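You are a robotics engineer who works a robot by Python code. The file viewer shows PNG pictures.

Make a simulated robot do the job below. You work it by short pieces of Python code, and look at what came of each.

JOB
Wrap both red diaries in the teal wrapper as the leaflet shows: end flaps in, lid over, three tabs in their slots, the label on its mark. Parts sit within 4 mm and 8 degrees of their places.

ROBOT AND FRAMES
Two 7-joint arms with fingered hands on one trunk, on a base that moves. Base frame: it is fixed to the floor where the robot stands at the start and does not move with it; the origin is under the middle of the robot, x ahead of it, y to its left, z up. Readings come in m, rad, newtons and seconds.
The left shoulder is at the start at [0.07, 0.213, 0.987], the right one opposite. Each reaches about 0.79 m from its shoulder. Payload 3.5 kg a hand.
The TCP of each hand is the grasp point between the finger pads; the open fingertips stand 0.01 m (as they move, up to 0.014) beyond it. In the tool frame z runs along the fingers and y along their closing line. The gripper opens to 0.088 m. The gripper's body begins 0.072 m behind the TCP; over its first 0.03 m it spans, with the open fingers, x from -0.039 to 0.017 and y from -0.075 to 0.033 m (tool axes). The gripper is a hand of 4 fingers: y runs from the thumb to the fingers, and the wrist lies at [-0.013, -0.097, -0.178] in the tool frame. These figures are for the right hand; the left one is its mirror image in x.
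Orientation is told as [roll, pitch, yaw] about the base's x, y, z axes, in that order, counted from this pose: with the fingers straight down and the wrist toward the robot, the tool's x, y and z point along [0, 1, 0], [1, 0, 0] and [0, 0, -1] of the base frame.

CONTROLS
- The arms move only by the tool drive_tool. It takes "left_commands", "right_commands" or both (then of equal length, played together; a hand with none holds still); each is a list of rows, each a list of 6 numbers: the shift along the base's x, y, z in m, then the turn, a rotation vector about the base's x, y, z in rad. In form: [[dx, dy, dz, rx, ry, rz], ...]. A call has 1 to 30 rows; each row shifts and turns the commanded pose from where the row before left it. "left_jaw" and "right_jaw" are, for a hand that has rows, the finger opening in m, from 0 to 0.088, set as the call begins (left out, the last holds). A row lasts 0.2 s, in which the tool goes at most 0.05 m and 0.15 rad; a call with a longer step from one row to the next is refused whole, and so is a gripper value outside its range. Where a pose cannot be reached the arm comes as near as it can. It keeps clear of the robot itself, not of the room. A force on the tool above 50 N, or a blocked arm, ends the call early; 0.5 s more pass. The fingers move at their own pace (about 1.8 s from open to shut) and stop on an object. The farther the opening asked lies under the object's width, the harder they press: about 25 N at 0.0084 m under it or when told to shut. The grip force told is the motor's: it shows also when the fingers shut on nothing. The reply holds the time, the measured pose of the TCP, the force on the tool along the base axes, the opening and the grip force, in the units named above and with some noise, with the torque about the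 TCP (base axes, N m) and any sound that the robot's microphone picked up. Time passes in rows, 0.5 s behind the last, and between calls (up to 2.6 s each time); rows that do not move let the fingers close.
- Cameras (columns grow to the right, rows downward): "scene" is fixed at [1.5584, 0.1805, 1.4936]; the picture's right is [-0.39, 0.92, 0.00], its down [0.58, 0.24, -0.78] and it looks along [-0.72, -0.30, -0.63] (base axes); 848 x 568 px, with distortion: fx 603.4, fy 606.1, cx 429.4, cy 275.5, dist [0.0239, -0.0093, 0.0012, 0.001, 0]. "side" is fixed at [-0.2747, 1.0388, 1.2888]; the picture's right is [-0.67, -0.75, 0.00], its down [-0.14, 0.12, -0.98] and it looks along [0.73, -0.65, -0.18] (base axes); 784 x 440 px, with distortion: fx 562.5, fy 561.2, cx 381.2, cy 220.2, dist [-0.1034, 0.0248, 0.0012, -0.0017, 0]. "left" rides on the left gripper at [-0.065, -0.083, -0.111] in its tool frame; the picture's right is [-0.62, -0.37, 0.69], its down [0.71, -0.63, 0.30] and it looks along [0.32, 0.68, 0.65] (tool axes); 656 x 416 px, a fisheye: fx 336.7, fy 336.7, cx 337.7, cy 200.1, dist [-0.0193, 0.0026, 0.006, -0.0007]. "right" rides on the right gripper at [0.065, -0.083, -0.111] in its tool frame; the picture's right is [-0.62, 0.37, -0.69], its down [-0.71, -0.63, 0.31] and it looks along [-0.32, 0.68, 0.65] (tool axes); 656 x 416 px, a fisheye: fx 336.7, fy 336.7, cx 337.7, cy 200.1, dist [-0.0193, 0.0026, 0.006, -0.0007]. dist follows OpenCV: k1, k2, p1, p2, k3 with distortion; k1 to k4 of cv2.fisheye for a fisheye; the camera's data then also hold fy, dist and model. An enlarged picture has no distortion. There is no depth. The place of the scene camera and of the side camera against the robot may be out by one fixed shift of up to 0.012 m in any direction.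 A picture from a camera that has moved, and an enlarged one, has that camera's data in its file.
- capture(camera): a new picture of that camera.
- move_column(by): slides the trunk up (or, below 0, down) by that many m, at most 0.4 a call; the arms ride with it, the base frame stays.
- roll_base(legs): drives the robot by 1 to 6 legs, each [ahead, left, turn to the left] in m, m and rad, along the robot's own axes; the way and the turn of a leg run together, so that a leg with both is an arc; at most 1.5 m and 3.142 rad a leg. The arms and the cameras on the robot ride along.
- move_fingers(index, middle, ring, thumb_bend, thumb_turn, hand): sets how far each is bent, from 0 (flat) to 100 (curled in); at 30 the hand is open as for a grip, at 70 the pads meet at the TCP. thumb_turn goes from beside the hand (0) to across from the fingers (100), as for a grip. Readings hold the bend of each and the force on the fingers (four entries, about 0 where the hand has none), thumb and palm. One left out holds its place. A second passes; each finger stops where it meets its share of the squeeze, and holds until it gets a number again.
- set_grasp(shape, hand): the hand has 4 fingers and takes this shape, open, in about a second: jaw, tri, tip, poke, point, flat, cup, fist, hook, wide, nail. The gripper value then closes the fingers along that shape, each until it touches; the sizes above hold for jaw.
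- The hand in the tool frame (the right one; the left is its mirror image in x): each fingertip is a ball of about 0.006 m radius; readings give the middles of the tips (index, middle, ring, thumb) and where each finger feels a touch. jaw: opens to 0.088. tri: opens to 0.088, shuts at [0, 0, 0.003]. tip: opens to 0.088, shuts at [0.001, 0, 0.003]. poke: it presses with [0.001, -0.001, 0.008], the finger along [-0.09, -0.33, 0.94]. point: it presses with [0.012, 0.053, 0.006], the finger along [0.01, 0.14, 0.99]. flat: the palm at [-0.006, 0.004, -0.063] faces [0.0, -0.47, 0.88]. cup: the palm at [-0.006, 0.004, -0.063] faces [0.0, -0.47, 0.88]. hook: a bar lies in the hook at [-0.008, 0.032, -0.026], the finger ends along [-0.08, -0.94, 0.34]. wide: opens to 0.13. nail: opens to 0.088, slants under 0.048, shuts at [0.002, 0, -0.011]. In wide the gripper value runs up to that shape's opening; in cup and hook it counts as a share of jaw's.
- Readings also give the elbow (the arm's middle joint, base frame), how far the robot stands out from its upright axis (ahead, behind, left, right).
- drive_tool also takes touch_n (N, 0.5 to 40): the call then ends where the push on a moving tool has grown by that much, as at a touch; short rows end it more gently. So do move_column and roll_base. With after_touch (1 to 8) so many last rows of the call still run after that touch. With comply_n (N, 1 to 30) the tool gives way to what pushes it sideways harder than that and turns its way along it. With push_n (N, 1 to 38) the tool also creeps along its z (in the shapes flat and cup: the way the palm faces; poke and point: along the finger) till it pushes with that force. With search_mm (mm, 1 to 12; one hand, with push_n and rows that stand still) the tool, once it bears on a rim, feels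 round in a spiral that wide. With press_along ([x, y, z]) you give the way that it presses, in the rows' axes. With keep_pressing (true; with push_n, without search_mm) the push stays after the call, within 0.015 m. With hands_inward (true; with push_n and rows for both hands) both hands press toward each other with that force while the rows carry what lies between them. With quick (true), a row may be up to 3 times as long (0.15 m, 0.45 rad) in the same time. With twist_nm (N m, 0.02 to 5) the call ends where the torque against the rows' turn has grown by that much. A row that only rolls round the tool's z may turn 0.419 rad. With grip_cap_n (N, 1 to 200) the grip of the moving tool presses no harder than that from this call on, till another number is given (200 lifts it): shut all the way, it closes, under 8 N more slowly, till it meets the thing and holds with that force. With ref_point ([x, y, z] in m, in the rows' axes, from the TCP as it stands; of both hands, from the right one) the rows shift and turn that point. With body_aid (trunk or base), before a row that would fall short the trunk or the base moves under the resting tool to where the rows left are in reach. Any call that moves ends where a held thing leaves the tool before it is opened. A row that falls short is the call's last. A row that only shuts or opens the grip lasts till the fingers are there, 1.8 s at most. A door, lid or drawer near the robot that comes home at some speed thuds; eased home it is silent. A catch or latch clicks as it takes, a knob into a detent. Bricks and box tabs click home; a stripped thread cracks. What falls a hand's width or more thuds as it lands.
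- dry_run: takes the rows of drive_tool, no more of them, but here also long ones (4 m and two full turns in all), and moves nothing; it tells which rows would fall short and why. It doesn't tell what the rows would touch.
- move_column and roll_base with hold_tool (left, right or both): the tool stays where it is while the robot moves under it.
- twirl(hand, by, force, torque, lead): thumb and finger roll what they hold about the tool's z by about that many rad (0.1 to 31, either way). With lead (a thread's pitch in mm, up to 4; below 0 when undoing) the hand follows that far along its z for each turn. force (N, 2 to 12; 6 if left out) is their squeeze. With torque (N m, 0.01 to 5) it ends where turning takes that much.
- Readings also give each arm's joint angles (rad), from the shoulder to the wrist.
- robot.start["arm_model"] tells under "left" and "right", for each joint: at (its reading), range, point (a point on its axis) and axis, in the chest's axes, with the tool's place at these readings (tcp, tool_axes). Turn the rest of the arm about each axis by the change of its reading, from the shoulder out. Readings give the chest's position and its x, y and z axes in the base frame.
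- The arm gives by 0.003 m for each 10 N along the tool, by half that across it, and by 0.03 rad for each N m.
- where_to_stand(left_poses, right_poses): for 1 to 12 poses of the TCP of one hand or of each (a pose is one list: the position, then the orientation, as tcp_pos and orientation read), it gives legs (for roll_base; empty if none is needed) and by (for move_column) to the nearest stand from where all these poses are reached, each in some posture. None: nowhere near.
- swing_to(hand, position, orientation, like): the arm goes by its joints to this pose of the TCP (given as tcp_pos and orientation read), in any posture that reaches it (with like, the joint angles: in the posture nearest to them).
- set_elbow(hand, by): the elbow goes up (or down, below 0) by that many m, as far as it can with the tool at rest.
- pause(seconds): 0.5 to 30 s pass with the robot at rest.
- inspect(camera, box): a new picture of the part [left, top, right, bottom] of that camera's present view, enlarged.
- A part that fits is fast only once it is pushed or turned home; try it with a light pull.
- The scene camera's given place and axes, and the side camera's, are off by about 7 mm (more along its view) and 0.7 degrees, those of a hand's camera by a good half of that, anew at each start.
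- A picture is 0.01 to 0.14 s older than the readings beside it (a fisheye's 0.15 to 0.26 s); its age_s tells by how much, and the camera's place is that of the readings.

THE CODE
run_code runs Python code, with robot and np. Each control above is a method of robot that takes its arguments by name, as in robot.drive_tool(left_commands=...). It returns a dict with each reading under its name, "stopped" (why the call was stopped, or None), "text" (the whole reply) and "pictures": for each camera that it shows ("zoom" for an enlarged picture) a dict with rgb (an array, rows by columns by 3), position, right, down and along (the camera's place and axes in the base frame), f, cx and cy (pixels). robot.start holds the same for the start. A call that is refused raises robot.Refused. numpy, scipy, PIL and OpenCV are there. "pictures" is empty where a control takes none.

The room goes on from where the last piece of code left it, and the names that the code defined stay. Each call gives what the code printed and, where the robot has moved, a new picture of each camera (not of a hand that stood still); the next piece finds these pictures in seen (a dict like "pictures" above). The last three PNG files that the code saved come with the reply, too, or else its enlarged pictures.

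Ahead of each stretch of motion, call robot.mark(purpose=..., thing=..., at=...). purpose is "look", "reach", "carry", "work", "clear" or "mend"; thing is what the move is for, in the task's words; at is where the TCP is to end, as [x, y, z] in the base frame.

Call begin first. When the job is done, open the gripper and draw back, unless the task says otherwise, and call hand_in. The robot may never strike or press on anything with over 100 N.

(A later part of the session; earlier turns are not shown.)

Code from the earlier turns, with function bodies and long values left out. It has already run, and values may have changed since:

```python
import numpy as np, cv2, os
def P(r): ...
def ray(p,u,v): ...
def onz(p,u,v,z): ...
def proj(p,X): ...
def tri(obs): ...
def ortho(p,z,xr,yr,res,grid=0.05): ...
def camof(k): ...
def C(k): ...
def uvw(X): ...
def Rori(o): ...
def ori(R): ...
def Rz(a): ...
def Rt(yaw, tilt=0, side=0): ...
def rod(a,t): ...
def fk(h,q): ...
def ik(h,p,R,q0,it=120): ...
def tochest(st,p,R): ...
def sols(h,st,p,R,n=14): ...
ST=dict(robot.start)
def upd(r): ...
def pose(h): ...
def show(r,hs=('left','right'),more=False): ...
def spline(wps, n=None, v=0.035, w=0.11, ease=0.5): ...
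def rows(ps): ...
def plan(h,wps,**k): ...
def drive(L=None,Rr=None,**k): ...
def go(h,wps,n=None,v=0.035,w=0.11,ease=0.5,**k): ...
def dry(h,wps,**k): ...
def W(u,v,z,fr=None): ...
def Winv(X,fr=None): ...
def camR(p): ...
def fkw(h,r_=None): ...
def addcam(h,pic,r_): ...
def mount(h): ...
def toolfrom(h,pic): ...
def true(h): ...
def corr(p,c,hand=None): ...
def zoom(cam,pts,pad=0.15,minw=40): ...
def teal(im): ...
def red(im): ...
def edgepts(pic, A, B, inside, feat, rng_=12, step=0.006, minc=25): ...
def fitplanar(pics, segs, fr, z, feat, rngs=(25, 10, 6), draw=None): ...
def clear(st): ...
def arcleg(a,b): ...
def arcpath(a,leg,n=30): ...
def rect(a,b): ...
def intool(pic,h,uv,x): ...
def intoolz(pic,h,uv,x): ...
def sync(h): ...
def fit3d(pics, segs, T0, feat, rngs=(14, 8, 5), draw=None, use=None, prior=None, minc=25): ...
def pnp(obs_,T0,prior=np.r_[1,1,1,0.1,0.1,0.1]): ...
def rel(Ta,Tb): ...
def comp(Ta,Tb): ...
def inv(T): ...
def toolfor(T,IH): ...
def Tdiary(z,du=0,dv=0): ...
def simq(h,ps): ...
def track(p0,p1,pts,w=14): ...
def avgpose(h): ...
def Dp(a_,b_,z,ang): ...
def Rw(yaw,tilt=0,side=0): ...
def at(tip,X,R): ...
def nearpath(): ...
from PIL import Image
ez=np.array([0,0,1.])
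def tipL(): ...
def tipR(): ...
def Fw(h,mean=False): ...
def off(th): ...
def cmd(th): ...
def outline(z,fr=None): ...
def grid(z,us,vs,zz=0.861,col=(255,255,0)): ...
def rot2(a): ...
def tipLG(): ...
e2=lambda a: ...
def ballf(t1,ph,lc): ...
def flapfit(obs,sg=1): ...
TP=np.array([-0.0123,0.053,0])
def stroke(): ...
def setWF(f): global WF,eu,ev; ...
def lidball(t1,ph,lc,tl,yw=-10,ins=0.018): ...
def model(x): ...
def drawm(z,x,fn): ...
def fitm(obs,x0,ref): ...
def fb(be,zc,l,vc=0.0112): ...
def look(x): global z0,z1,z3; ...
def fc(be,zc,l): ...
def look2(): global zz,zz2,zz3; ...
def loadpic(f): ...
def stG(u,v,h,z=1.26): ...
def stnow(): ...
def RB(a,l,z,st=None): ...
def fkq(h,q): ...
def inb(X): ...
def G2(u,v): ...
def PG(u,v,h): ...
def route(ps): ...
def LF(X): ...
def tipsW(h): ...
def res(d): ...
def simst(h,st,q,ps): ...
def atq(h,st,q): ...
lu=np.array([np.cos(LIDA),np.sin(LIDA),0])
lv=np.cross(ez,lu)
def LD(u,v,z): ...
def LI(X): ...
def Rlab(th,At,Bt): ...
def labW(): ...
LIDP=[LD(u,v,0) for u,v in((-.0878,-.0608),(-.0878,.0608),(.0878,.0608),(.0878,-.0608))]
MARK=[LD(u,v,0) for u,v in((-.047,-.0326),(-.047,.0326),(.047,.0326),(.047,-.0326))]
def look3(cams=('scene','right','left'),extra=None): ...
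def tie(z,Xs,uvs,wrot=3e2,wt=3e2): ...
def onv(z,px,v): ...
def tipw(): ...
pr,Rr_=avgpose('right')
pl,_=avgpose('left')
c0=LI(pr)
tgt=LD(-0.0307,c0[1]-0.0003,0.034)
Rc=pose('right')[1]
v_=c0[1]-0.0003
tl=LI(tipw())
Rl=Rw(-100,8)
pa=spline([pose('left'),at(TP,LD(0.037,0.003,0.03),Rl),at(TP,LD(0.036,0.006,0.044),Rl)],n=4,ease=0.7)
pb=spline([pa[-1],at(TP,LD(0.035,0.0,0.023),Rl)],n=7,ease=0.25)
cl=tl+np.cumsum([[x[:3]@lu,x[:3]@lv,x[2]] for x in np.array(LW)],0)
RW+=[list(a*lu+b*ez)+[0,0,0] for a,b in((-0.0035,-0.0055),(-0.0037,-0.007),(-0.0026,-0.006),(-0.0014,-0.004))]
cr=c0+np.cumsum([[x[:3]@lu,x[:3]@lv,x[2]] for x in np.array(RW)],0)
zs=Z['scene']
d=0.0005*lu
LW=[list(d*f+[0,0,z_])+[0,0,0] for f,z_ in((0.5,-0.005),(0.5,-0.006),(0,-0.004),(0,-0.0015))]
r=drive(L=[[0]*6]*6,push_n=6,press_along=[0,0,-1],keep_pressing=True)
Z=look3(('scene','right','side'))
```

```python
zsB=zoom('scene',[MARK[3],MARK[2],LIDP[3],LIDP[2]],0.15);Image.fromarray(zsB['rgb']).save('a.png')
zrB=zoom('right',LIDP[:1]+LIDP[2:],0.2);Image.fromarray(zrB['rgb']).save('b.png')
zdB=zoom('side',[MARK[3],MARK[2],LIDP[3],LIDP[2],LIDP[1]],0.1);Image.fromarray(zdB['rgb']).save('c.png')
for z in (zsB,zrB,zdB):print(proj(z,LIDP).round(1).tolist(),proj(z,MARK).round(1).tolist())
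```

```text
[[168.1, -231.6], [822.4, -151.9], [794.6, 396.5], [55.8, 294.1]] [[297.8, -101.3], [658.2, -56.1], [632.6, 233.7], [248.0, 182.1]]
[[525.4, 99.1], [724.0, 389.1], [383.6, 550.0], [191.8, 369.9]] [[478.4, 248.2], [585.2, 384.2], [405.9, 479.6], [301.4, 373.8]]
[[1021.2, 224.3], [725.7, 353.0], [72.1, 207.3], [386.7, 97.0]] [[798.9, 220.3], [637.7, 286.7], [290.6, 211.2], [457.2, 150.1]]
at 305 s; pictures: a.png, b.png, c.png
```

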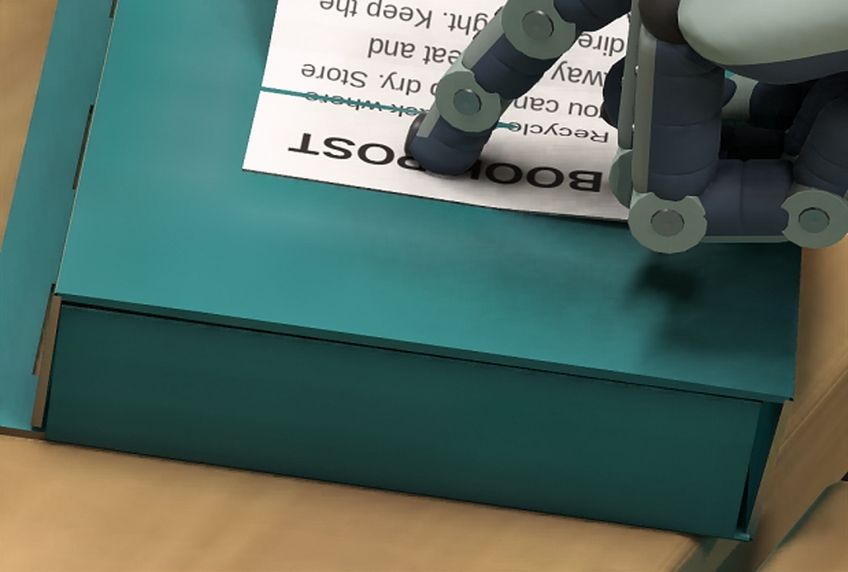

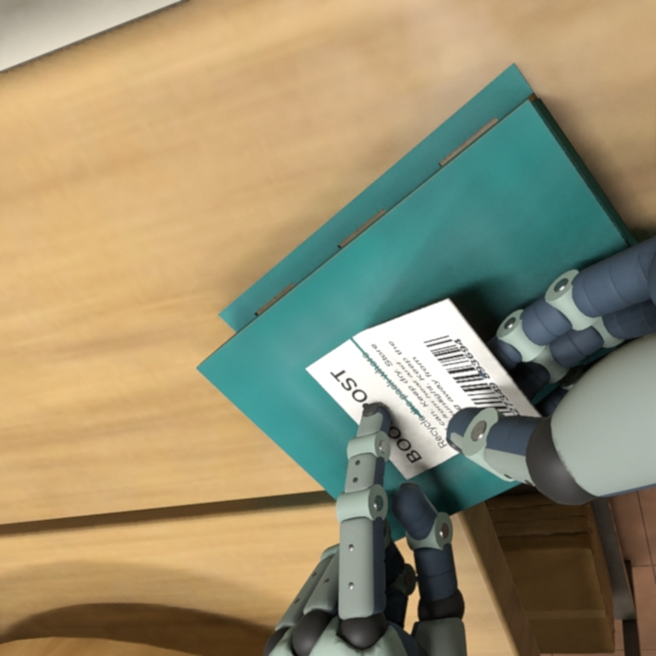

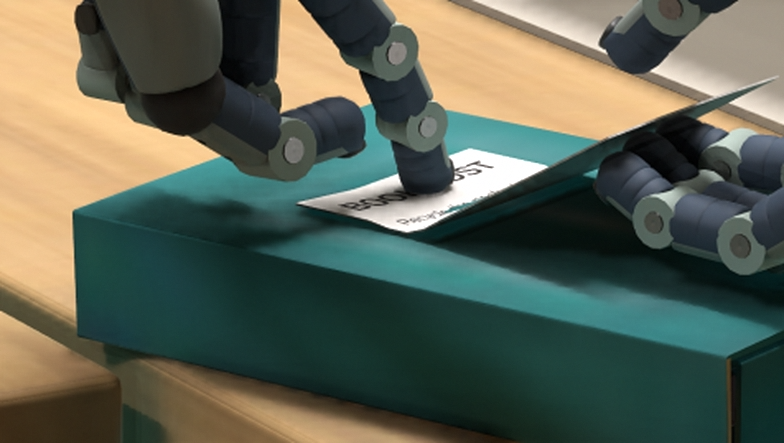

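```python
zsT=tie(zsB,[LIDP[3],LIDP[2]],[(56,294),(794,398)],wrot=3e3)
zrT=tie(zrB,[LIDP[0],LIDP[3],LIDP[2]],[(530,99.5),(197,367.5),(386.5,544.5)])
zdT=tie(zdB,[LIDP[1],LIDP[2]],[(726,356),(73,210)],wrot=3e3)
X,e=tri([(zsT,243,169),(zrT,305.5,368),(zdT,470,148)]);print('B',LI(X).round(4),e)
X,e=tri([(zsT,243,169),(zrT,305.5,368)]);print('B',LI(X).round(4),e)
X,e=tri([(zdT,297,203),(zrT,407,480)]);print('A',LI(X).round(4),e)
print('hinge',LI(onz(zsT,261,90,0.8922)).round(4),LI(onz(zrT,353,339,0.8922)).round(4))
```

```text
tie [0.0004 0.0001 0.0004 0.0003 0.0001 0.0002] [-0.2  0.7  0.2 -0.7]
tie [ 0.0008 -0.0017  0.0018  0.0059 -0.0009  0.0028] [-0.2  0.   0.  -0.6  0.3  0.6]
tie [-0.0004  0.0004  0.0008 -0.     -0.      0.0001] [ 0.2 -0.1 -0.2  0.1]
B [ 0.0448 -0.0339  0.0013] [0.0002, 0.0001, 0.0002]
B [ 0.045  -0.0338  0.0012] [0.0, 0.0]
A [0.0462 0.0321 0.003 ] [0.0004, 0.0004]
hinge [ 0.0179 -0.0331  0.    ] [ 0.019  -0.0322  0.    ]
at 305 s; pictures: none, as the robot has not moved
```

```python
pr,Rr_=avgpose('right')
robot.mark(purpose='clear',thing='label',at=(pr-0.03*lu+0.002*ez).tolist())
RW=[list(-a*lu+b*ez)+[0,0,0] for a,b in((0.002,0),(0.003,0),(0.004,0.0005),(0.005,0.0005),(0.005,0.0005),(0.005,0.0005))]
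r=drive(Rr=RW,touch_n=5);show(r)
print(LI(avgpose('right')[0]).round(4),LI(tipw()).round(4))
Z=look3(('scene','right','side'))
```

```text
t 307.4 stopped: None
left p [0.6961, 0.1114, 0.8868] o [-0.4, -8.9, -91.4] F [-2.3, -1.2, 6.4] w 0.0 g 0.2 ff [6.3, 0.0, 0.0, 0.0, 0.0, 0.0]
right p [0.5954, 0.0468, 0.9285] o [11.1, 68.0, -159.7] F [-0.3, -0.3, -0.1] w 0.0106 g 0.1 ff [0.1, 0.0, 0.0, 0.1, 0.0, 0.0]
  >> left_still pressing with: 6
  >> left_touch: [[-0.0104, 0.0518, 0.0039], -, -, -]
  >> right joints allow a turn about the tool's z of: [2.793, -1.047]
[-0.0561  0.0013  0.0372] [ 0.0328 -0.0001  0.0032]
at 307 s; pictures: scene, right, side, z_scene.png, z_right.png, z_side.png
```

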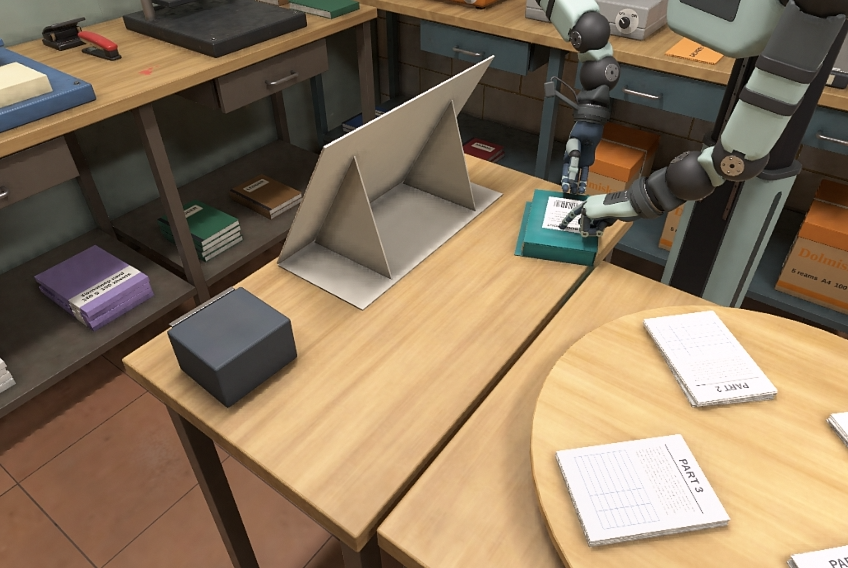

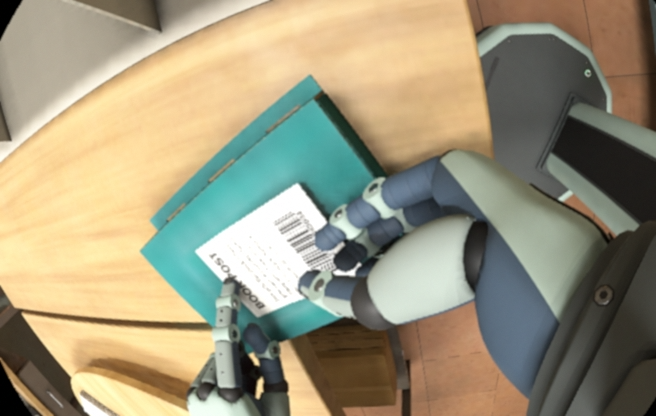

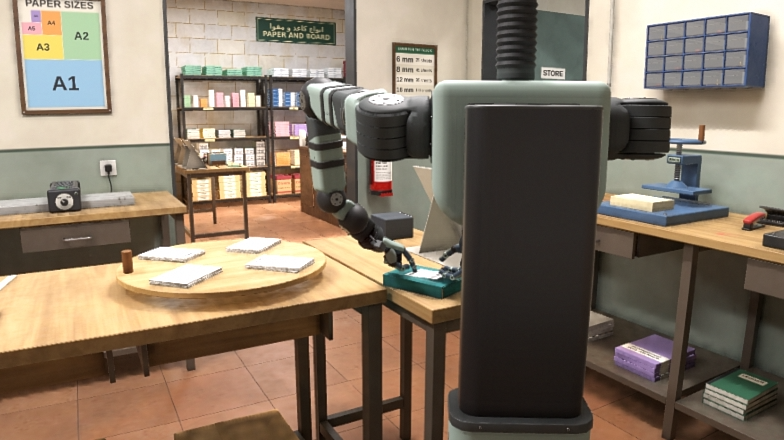

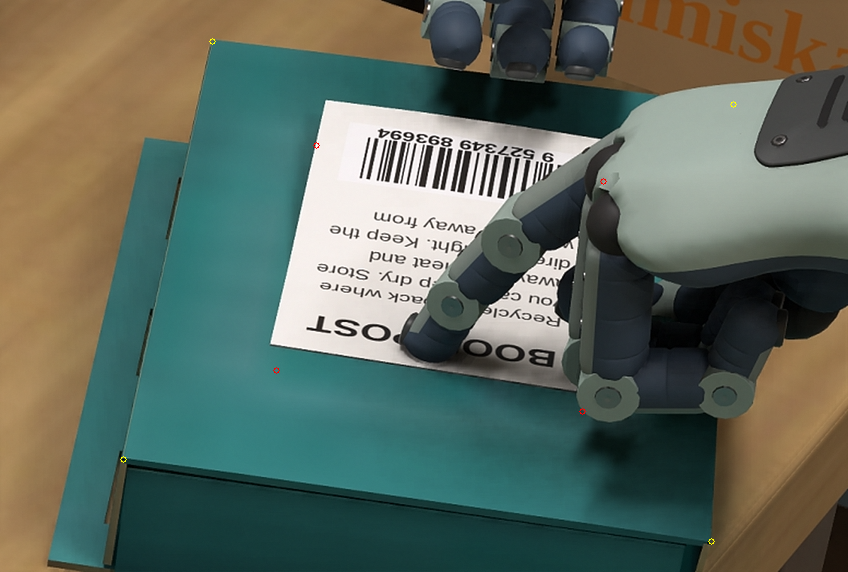

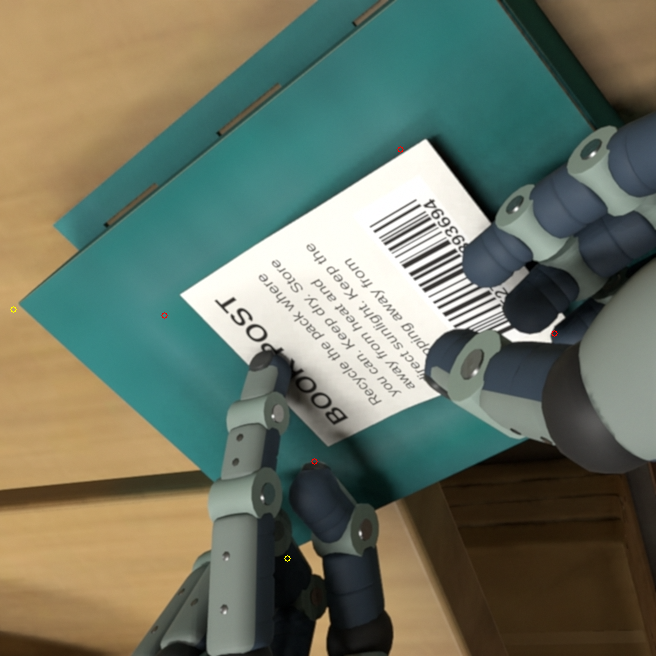

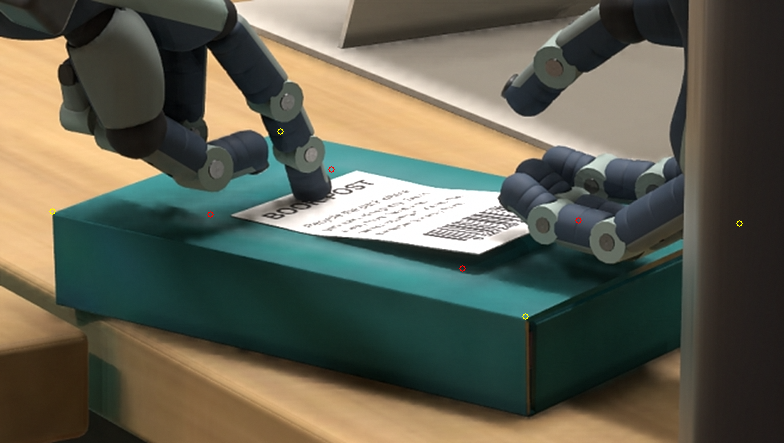

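```python
zs=Z['scene'];zr=Z['right'];zd=Z['side']
zrB=zoom('right',LIDP[:1]+LIDP[2:],0.2);Image.fromarray(zrB['rgb']).save('b.png');print(proj(zrB,LIDP).round(1).tolist())
for zz in (0.0012,0.002):print(zz,'B',LI(onz(zs,270,345,0.8922+zz)).round(4),'edge',LI(onz(zs,565,390,0.8922+zz)).round(4))
zdT=tie(zd,[LIDP[1],LIDP[2]],[(526,318),(53,214)],wrot=3e3)
X,e=tri([(zs,270,345),(zdT,358,171)]);print('B',LI(X).round(4),e)
print('A',onv(zdT,(232,215),0.0325).round(4),'C',onv(zdT,(476,254),0.0325).round(4))
```

```text
[[529.7, 89.7], [745.2, 379.6], [404.6, 541.1], [200.2, 355.2]]
0.0012 B [ 0.0396 -0.0348  0.0012] edge [0.0417 0.0285 0.0012]
0.002 B [ 0.0408 -0.0347  0.002 ] edge [0.0429 0.0285 0.002 ]
tie [-0.0001  0.0004  0.0006  0.     -0.0003 -0.0001] [-0.   0.7  0.  -0.8]
B [ 0.0387 -0.035   0.001 ] [0.0004, 0.0004]
A [0.039  0.0325 0.0018] C [-0.0517  0.0325  0.0061]
at 307 s; pictures: b.png
```

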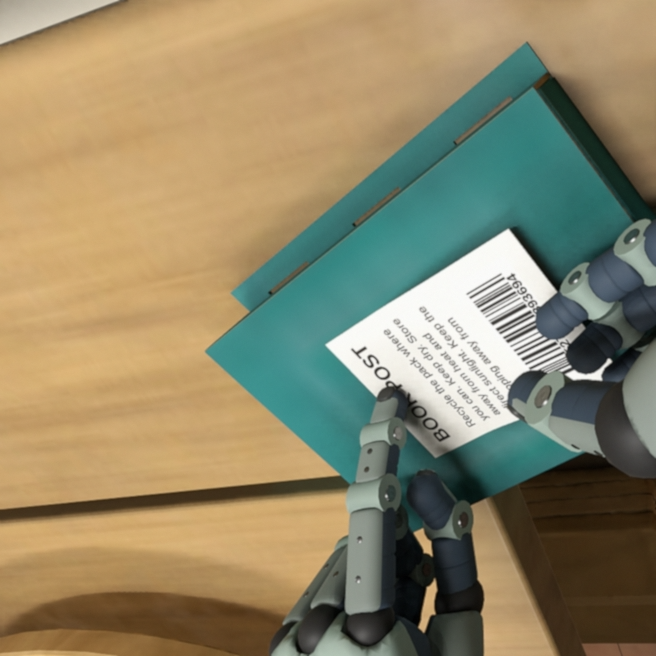

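```python
robot.mark(purpose='mend',thing='label',at=(np.array(ST['left_tcp_pos'])+0.0075*lu+0.001*lv).tolist())
d=0.0072*lu+0.001*lv
LW=[[0]*6]*3+[list(d*f)+[0,0,0] for f in (0.1,0.15,0.17,0.18,0.17,0.14,0.09)]
r=drive(L=LW,push_n=2,press_along=[0,0,-1]);show(r)
print(LI(tipw()).round(4))
Z=look3(('scene','right','side'))
```

```text
t 309.9 stopped: None
left p [0.704, 0.1146, 0.8896] o [-0.3, -8.2, -91.4] F [-0.6, -1.3, 2.8] w 0.0 g 0.1 ff [2.5, 0.0, 0.1, 0.1, 0.0, 0.1]
right p [0.5956, 0.0465, 0.9287] o [11.1, 67.9, -159.9] F [0.0, 0.3, 0.1] w 0.0106 g 0.0 ff [0.0, 0.1, 0.0, 0.0, 0.0, 0.0]
  >> left_touch: [[-0.012, 0.0513, 0.0041], -, -, -]
  >> left joints allow a turn about the tool's z of: [2.793, -0.873]
[0.04   0.0015 0.0049]
at 310 s; pictures: scene, left, side, z_scene.png, z_right.png, z_side.png
```

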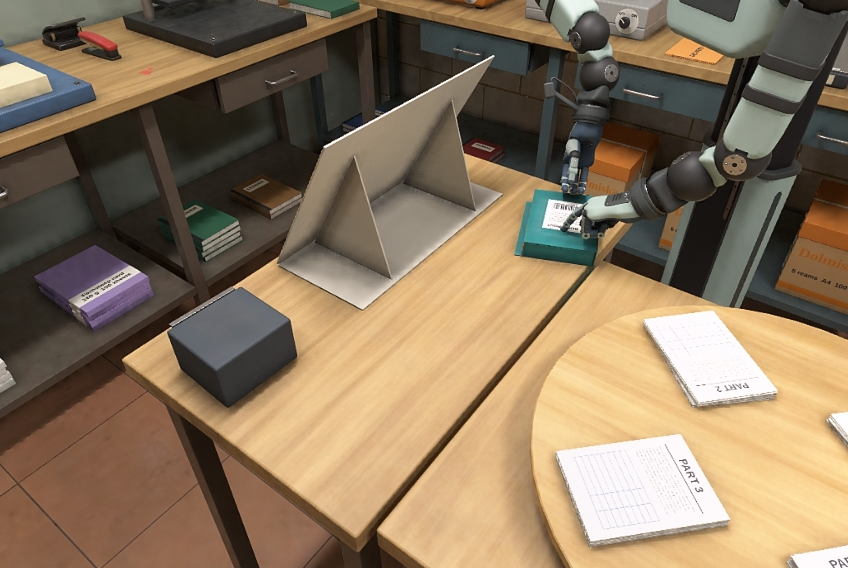

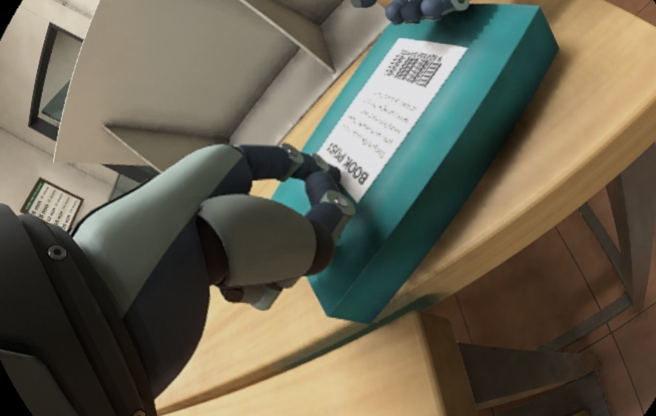

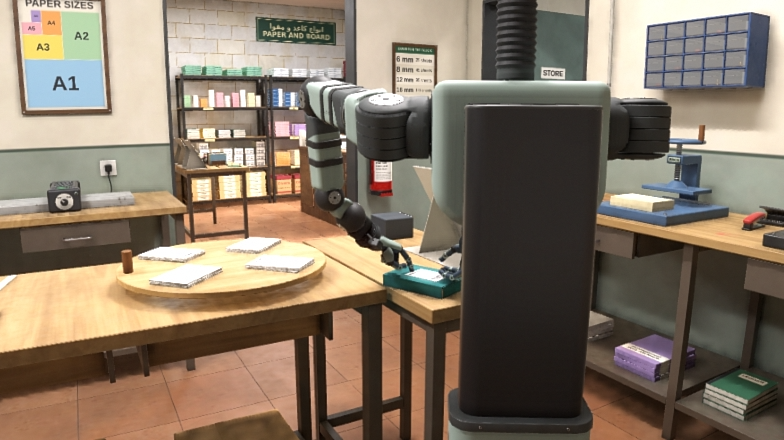

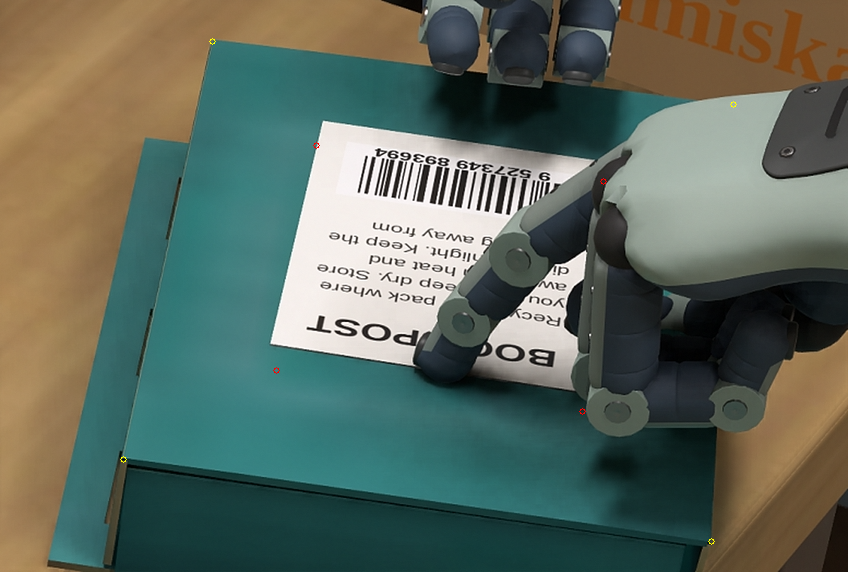

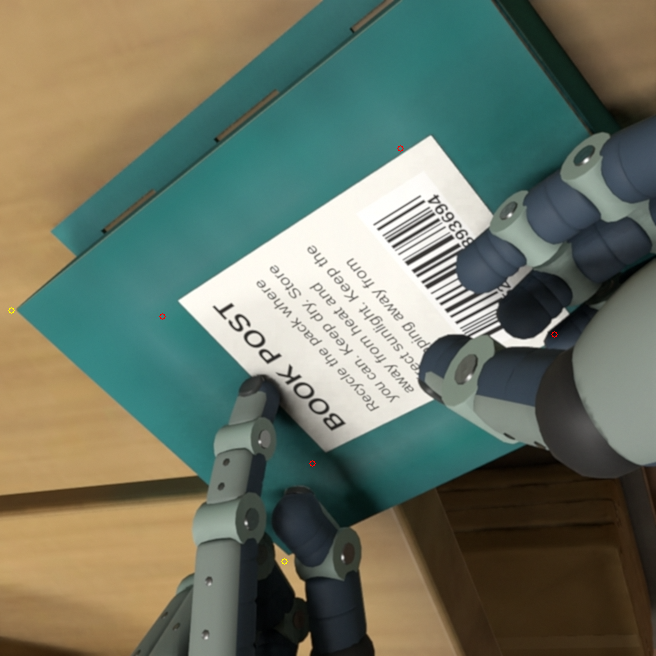

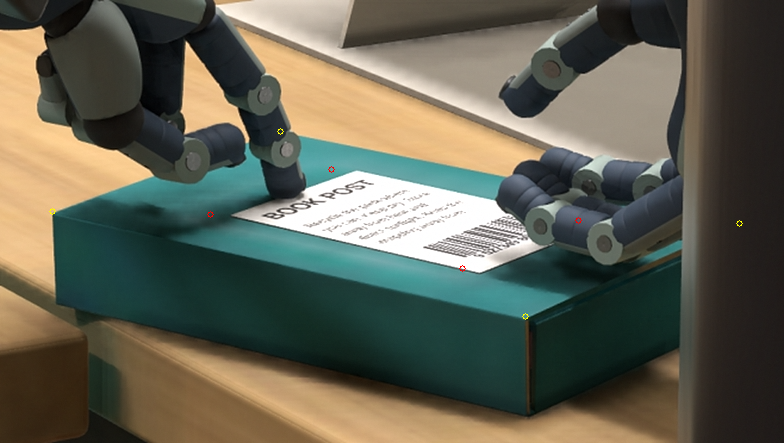

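```python
zs=Z['scene']
Bq=LI(onz(zs,271,345,0.8934));Dq=LI(onz(zs,323,121,0.8934));print(Bq.round(4),Dq.round(4),np.linalg.norm(Bq-Dq),LI(onz(zs,590,159,0.8934)).round(4),LI(onz(zs,570,390,0.8934)).round(4))
pr,Rr_=avgpose('right');ST['right_tcp_pos']=pr.tolist();pl,_=avgpose('left');ST['left_tcp_pos']=pl.tolist()
Rc=pose('right')[1]
un=Dq[0]+0.0008
robot.mark(purpose='mend',thing='label',at=at(TP,LD(un-0.0095,0,0.006),Rl)[0].tolist())
RW=plan('right',[(LD(-0.09,0,0.058),Rc),(LD(-0.125,-0.005,0.10),Rc)],n=5,ease=0.6)
LW=plan('left',[at(TP,LD(0.038,0.001,0.018),Rl),at(TP,LD(0.01,0.001,0.027),Rl),at(TP,LD(-0.04,0.0,0.027),Rl),at(TP,LD(un-0.0085,0,0.018),Rl),at(TP,LD(un-0.0095,0,0.0085),Rl)],n=9,ease=0.5)
cl=LI(tipw())+np.cumsum([[x[:3]@lu,x[:3]@lv,x[2]] for x in np.array(LW)],0);print(cl.round(3).tolist())
r=drive(L=LW,Rr=RW);show(r);print(LI(tipw()).round(4))
Z=look3(('scene','right','side'),extra=[tipw()])
```

```text
[ 0.0395 -0.0346  0.0012] [-0.0555 -0.0318  0.0012] 0.09512216134605105 [-0.0535  0.0293  0.0012] [0.0415 0.0296 0.0012]
[[0.038, 0.001, 0.015], [0.032, 0.001, 0.022], [0.015, 0.001, 0.027], [-0.003, 0.001, 0.027], [-0.021, 0.0, 0.027], [-0.038, -0.0, 0.027], [-0.055, -0.0, 0.025], [-0.064, -0.0, 0.018], [-0.065, -0.0, 0.009]]
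t 312.7 stopped: None
left p [0.6015, 0.0951, 0.8914] o [0.1, -8.0, -91.3] F [0.2, -0.4, 0.2] w 0.0 g 0.2 ff [0.1, 0.1, 0.0, 0.1, 0.0, 0.1]
right p [0.5282, 0.0289, 0.992] o [11.0, 67.9, -159.9] F [0.0, 0.9, -0.5] w 0.0106 g 0.1 ff [0.1, 0.0, 0.1, 0.0, 0.0, 0.0]
  >> left joints allow a turn about the tool's z of: [2.443, -0.524]
  >> right joints allow a turn about the tool's z of: [2.094, -0.698]
[-0.0632 -0.0002  0.0065]
at 313 s; pictures: scene, right, left, side, z_scene.png, z_right.png, z_side.png
```

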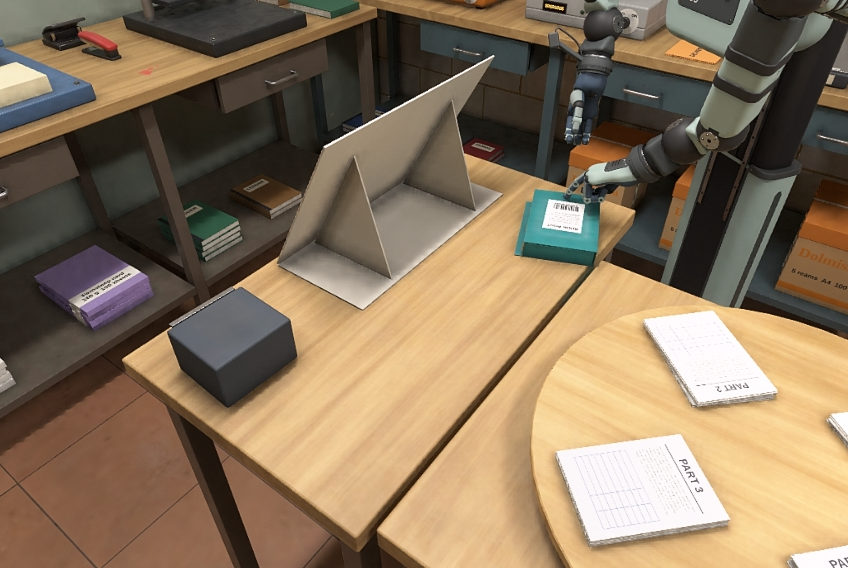

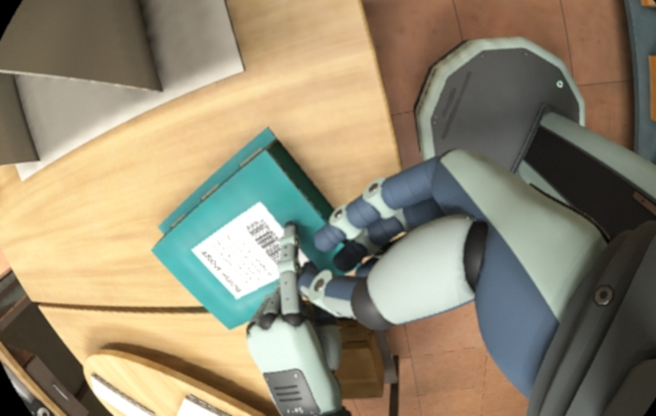

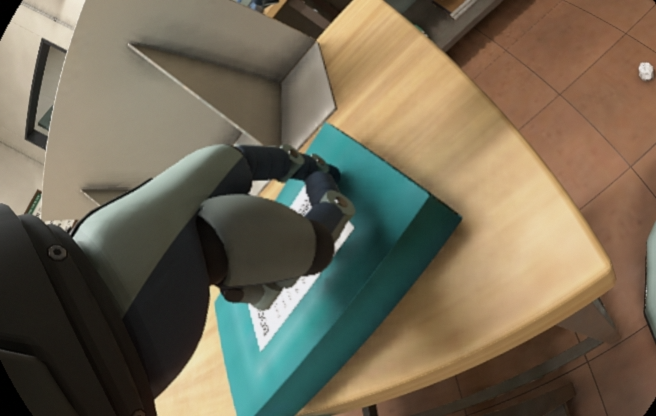

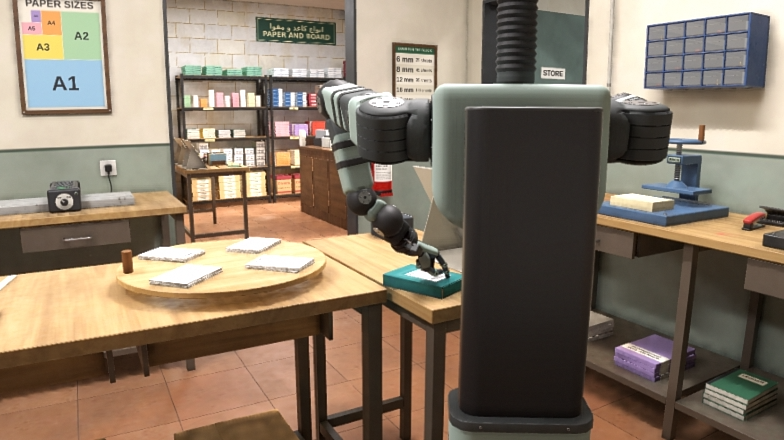

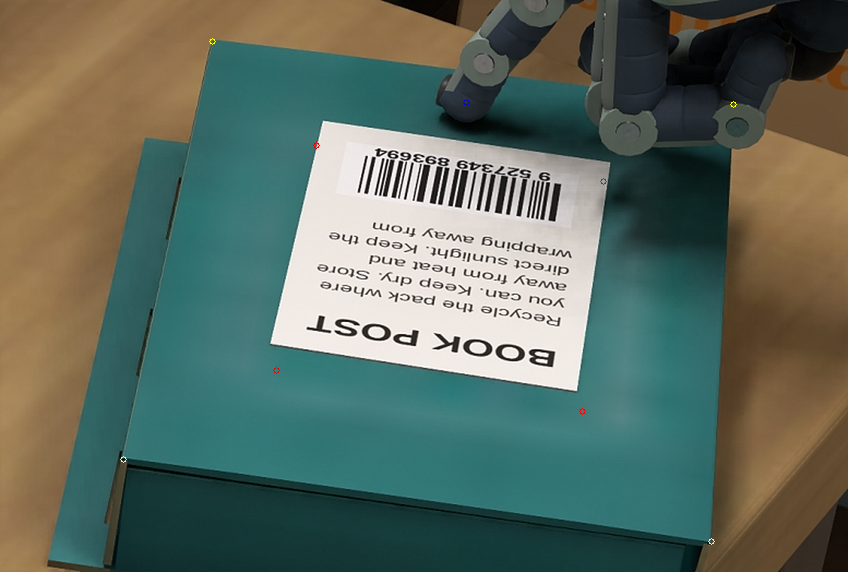

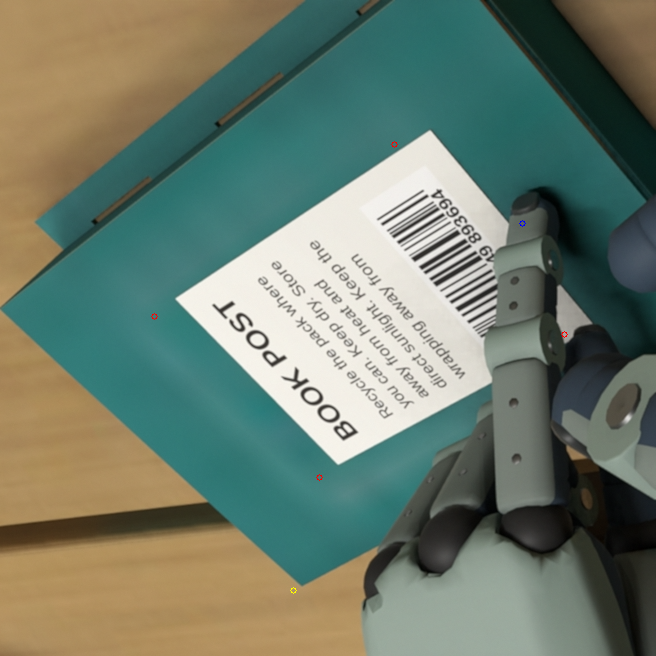

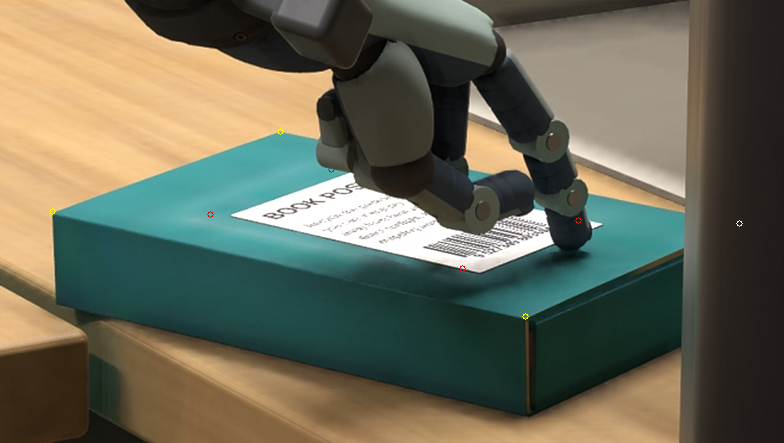

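```python
def labfit(z,px,zz=0.0012):
    X=np.array([LI(onz(z,*q,0.8922+zz)) for q in px]);c=X.mean(0)
    e=(X[0]+X[1]-X[2]-X[3])/2;print('centre',c[:2].round(4),'angle %.1f'%np.degrees(np.arctan2(e[1],e[0])),'len %.4f'%np.linalg.norm(e),'wid %.4f'%np.linalg.norm((X[1]+X[2]-X[0]-X[3])/2));return X
labfit(Z['scene'],[(271,345),(577,391),(610,162),(323,121)])
zdT=tie(Z['side'],[LIDP[1],LIDP[2]],[(526,318),(53,214)],wrot=3e3)
for a,b in(((577,391),(232,215)),((610,162),(479,273)),((323,121),(603,224))):
    X,e=tri([(Z['scene'],*a),(zdT,*b)]);print(LI(X).round(4),e)
d=0.009*lu
LW=[[0]*6]*2+[list(d*f)+[0,0,0] for f in (0.12,0.18,0.2,0.2,0.18,0.12)]
r=drive(L=LW,push_n=1,press_along=[0,0,-1]);show(r,('left',));print(LI(tipw()).round(4))
Z=look3(('scene','right','side'),extra=[tipw()])
```

```text
centre [-0.0069 -0.0004] angle -1.6 len 0.0950 wid 0.0656
tie [-0.0001  0.0004  0.0006  0.     -0.0003 -0.0001] [-0.   0.7  0.  -0.8]
[0.0406 0.0309 0.0009] [0.0004, 0.0004]
[-0.0537  0.0338  0.0009] [0.0, 0.0]
[-0.0559 -0.032   0.0012] [0.0002, 0.0002]
t 314.6 stopped: None
left p [0.6096, 0.0971, 0.8879] o [0.1, -8.1, -91.4] F [-0.8, -0.8, 0.3] w 0.0805 g 0.1 ff [0.5, 0.0, 0.0, 0.0, 0.0, 0.0]
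  >> left_touch: [[-0.0115, 0.0539, 0.0034], -, -, -]
  >> left joints allow a turn about the tool's z of: [2.443, -0.524]
[-0.0548  0.0001  0.0041]
at 315 s; pictures: scene, left, side, z_scene.png, z_right.png, z_side.png
```

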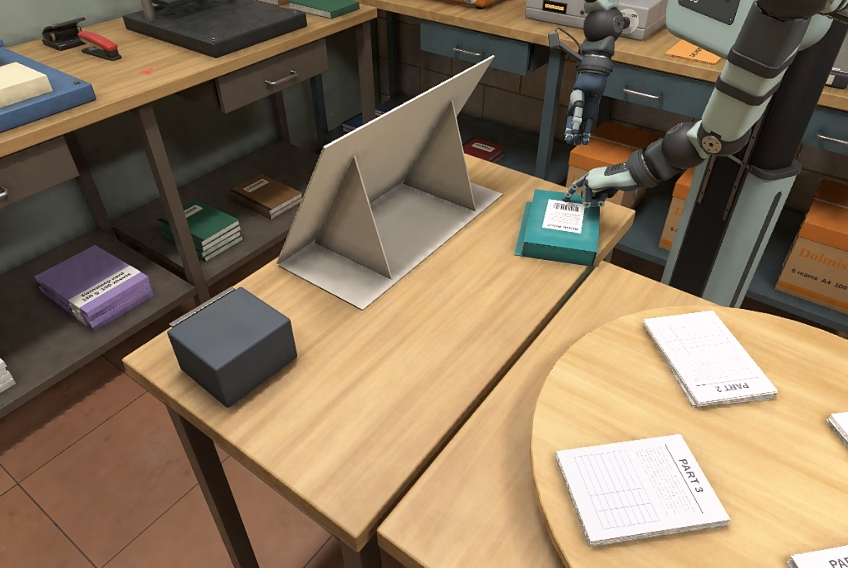

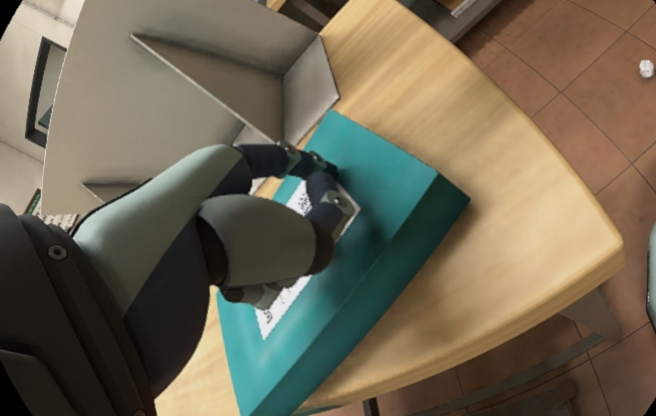

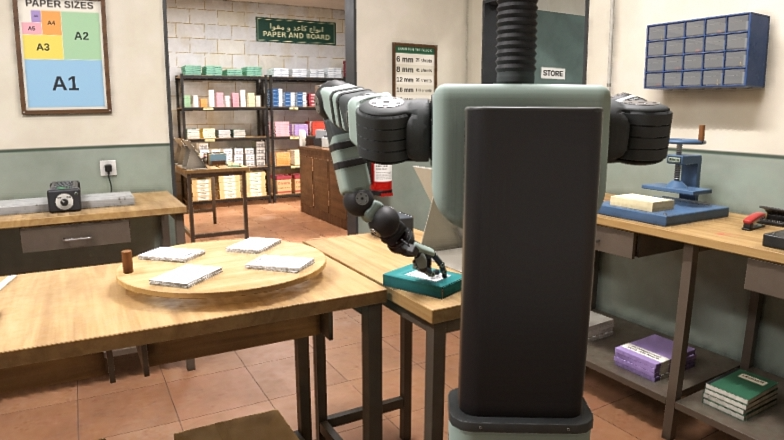

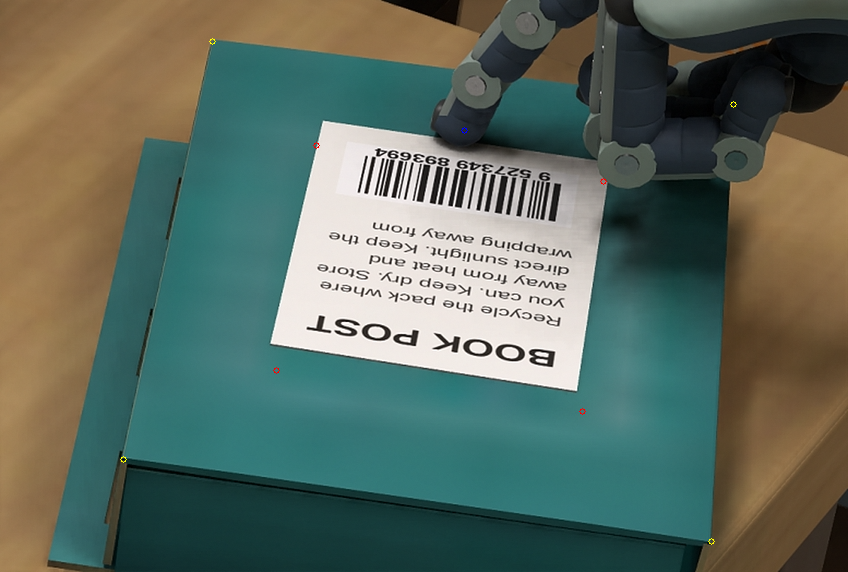

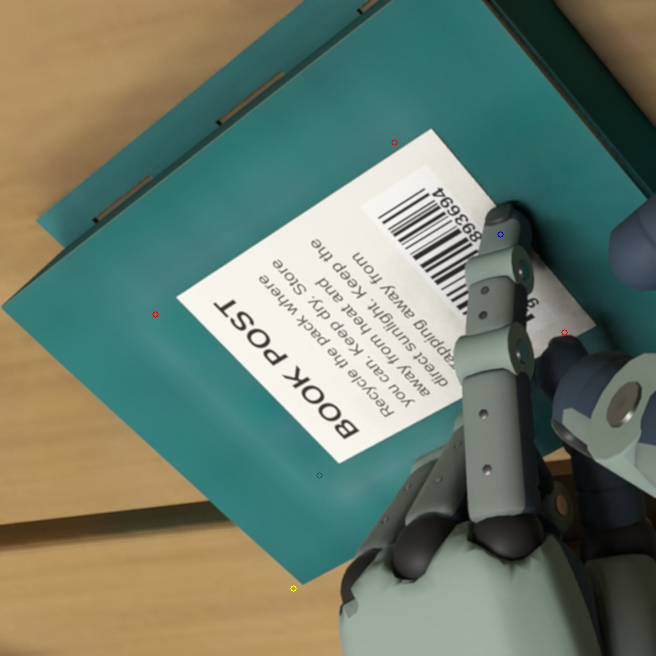

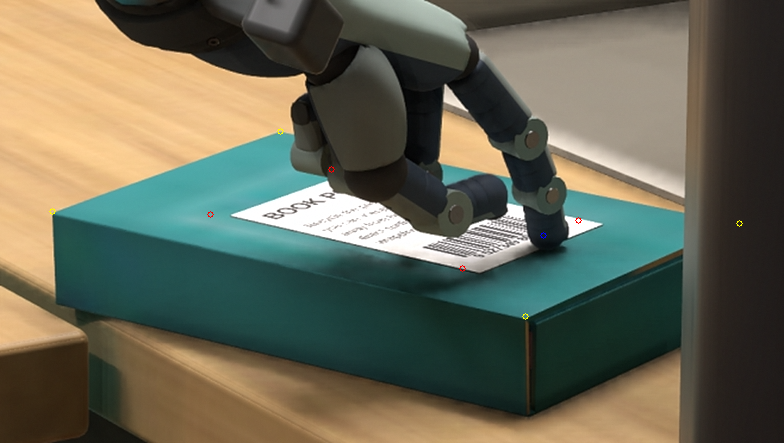

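```python
d=0.004*lu
LW=[list(d*f)+[0,0,0] for f in (0.2,0.3,0.3,0.2)]+[[0]*6]*2
r=drive(L=LW,push_n=1,press_along=[0,0,-1]);show(r,('left',));print(LI(tipw()).round(4),ST['left_fingertips'][0])
zs=zoom('scene',MARK+[tipw()],0.3);Image.fromarray(zs['rgb']).save('a.png')
zd=zoom('side',[MARK[0],MARK[1],tipw(),LD(-0.07,0,0.02)],0.5);Image.fromarray(zd['rgb']).save('b.png')
print(proj(zs,[LD(*Bq),LD(*Dq)]).round(1))
zr=zoom('right',[LD(-0.055,-0.033,0),LD(-0.055,0.033,0),LD(-0.02,-0.033,0)],0.3);Image.fromarray(zr['rgb']).save('c.png')
```

```text
t 316.0 stopped: None
left p [0.6151, 0.0971, 0.8879] o [0.1, -8.1, -91.3] F [-0.9, -0.9, 1.2] w 0.0 g 0.0 ff [1.5, 0.1, 0.1, 0.1, 0.0, 0.0]
  >> left_mean force: [-0.63, -0.27, 1.48]
  >> left_touch: [[-0.0103, 0.052, 0.0056], -, -, -]
  >> right_mean force: [-0.41, -0.09, -0.04]
  >> left joints allow a turn about the tool's z of: [2.443, -0.524]
[-0.0503 -0.001   0.0038] [-0.0112, 0.0529, 0.0]
[[153.  409.3]
 [238.2  42.4]]
at 316 s; pictures: scene, left, side, a.png, b.png, c.png
```

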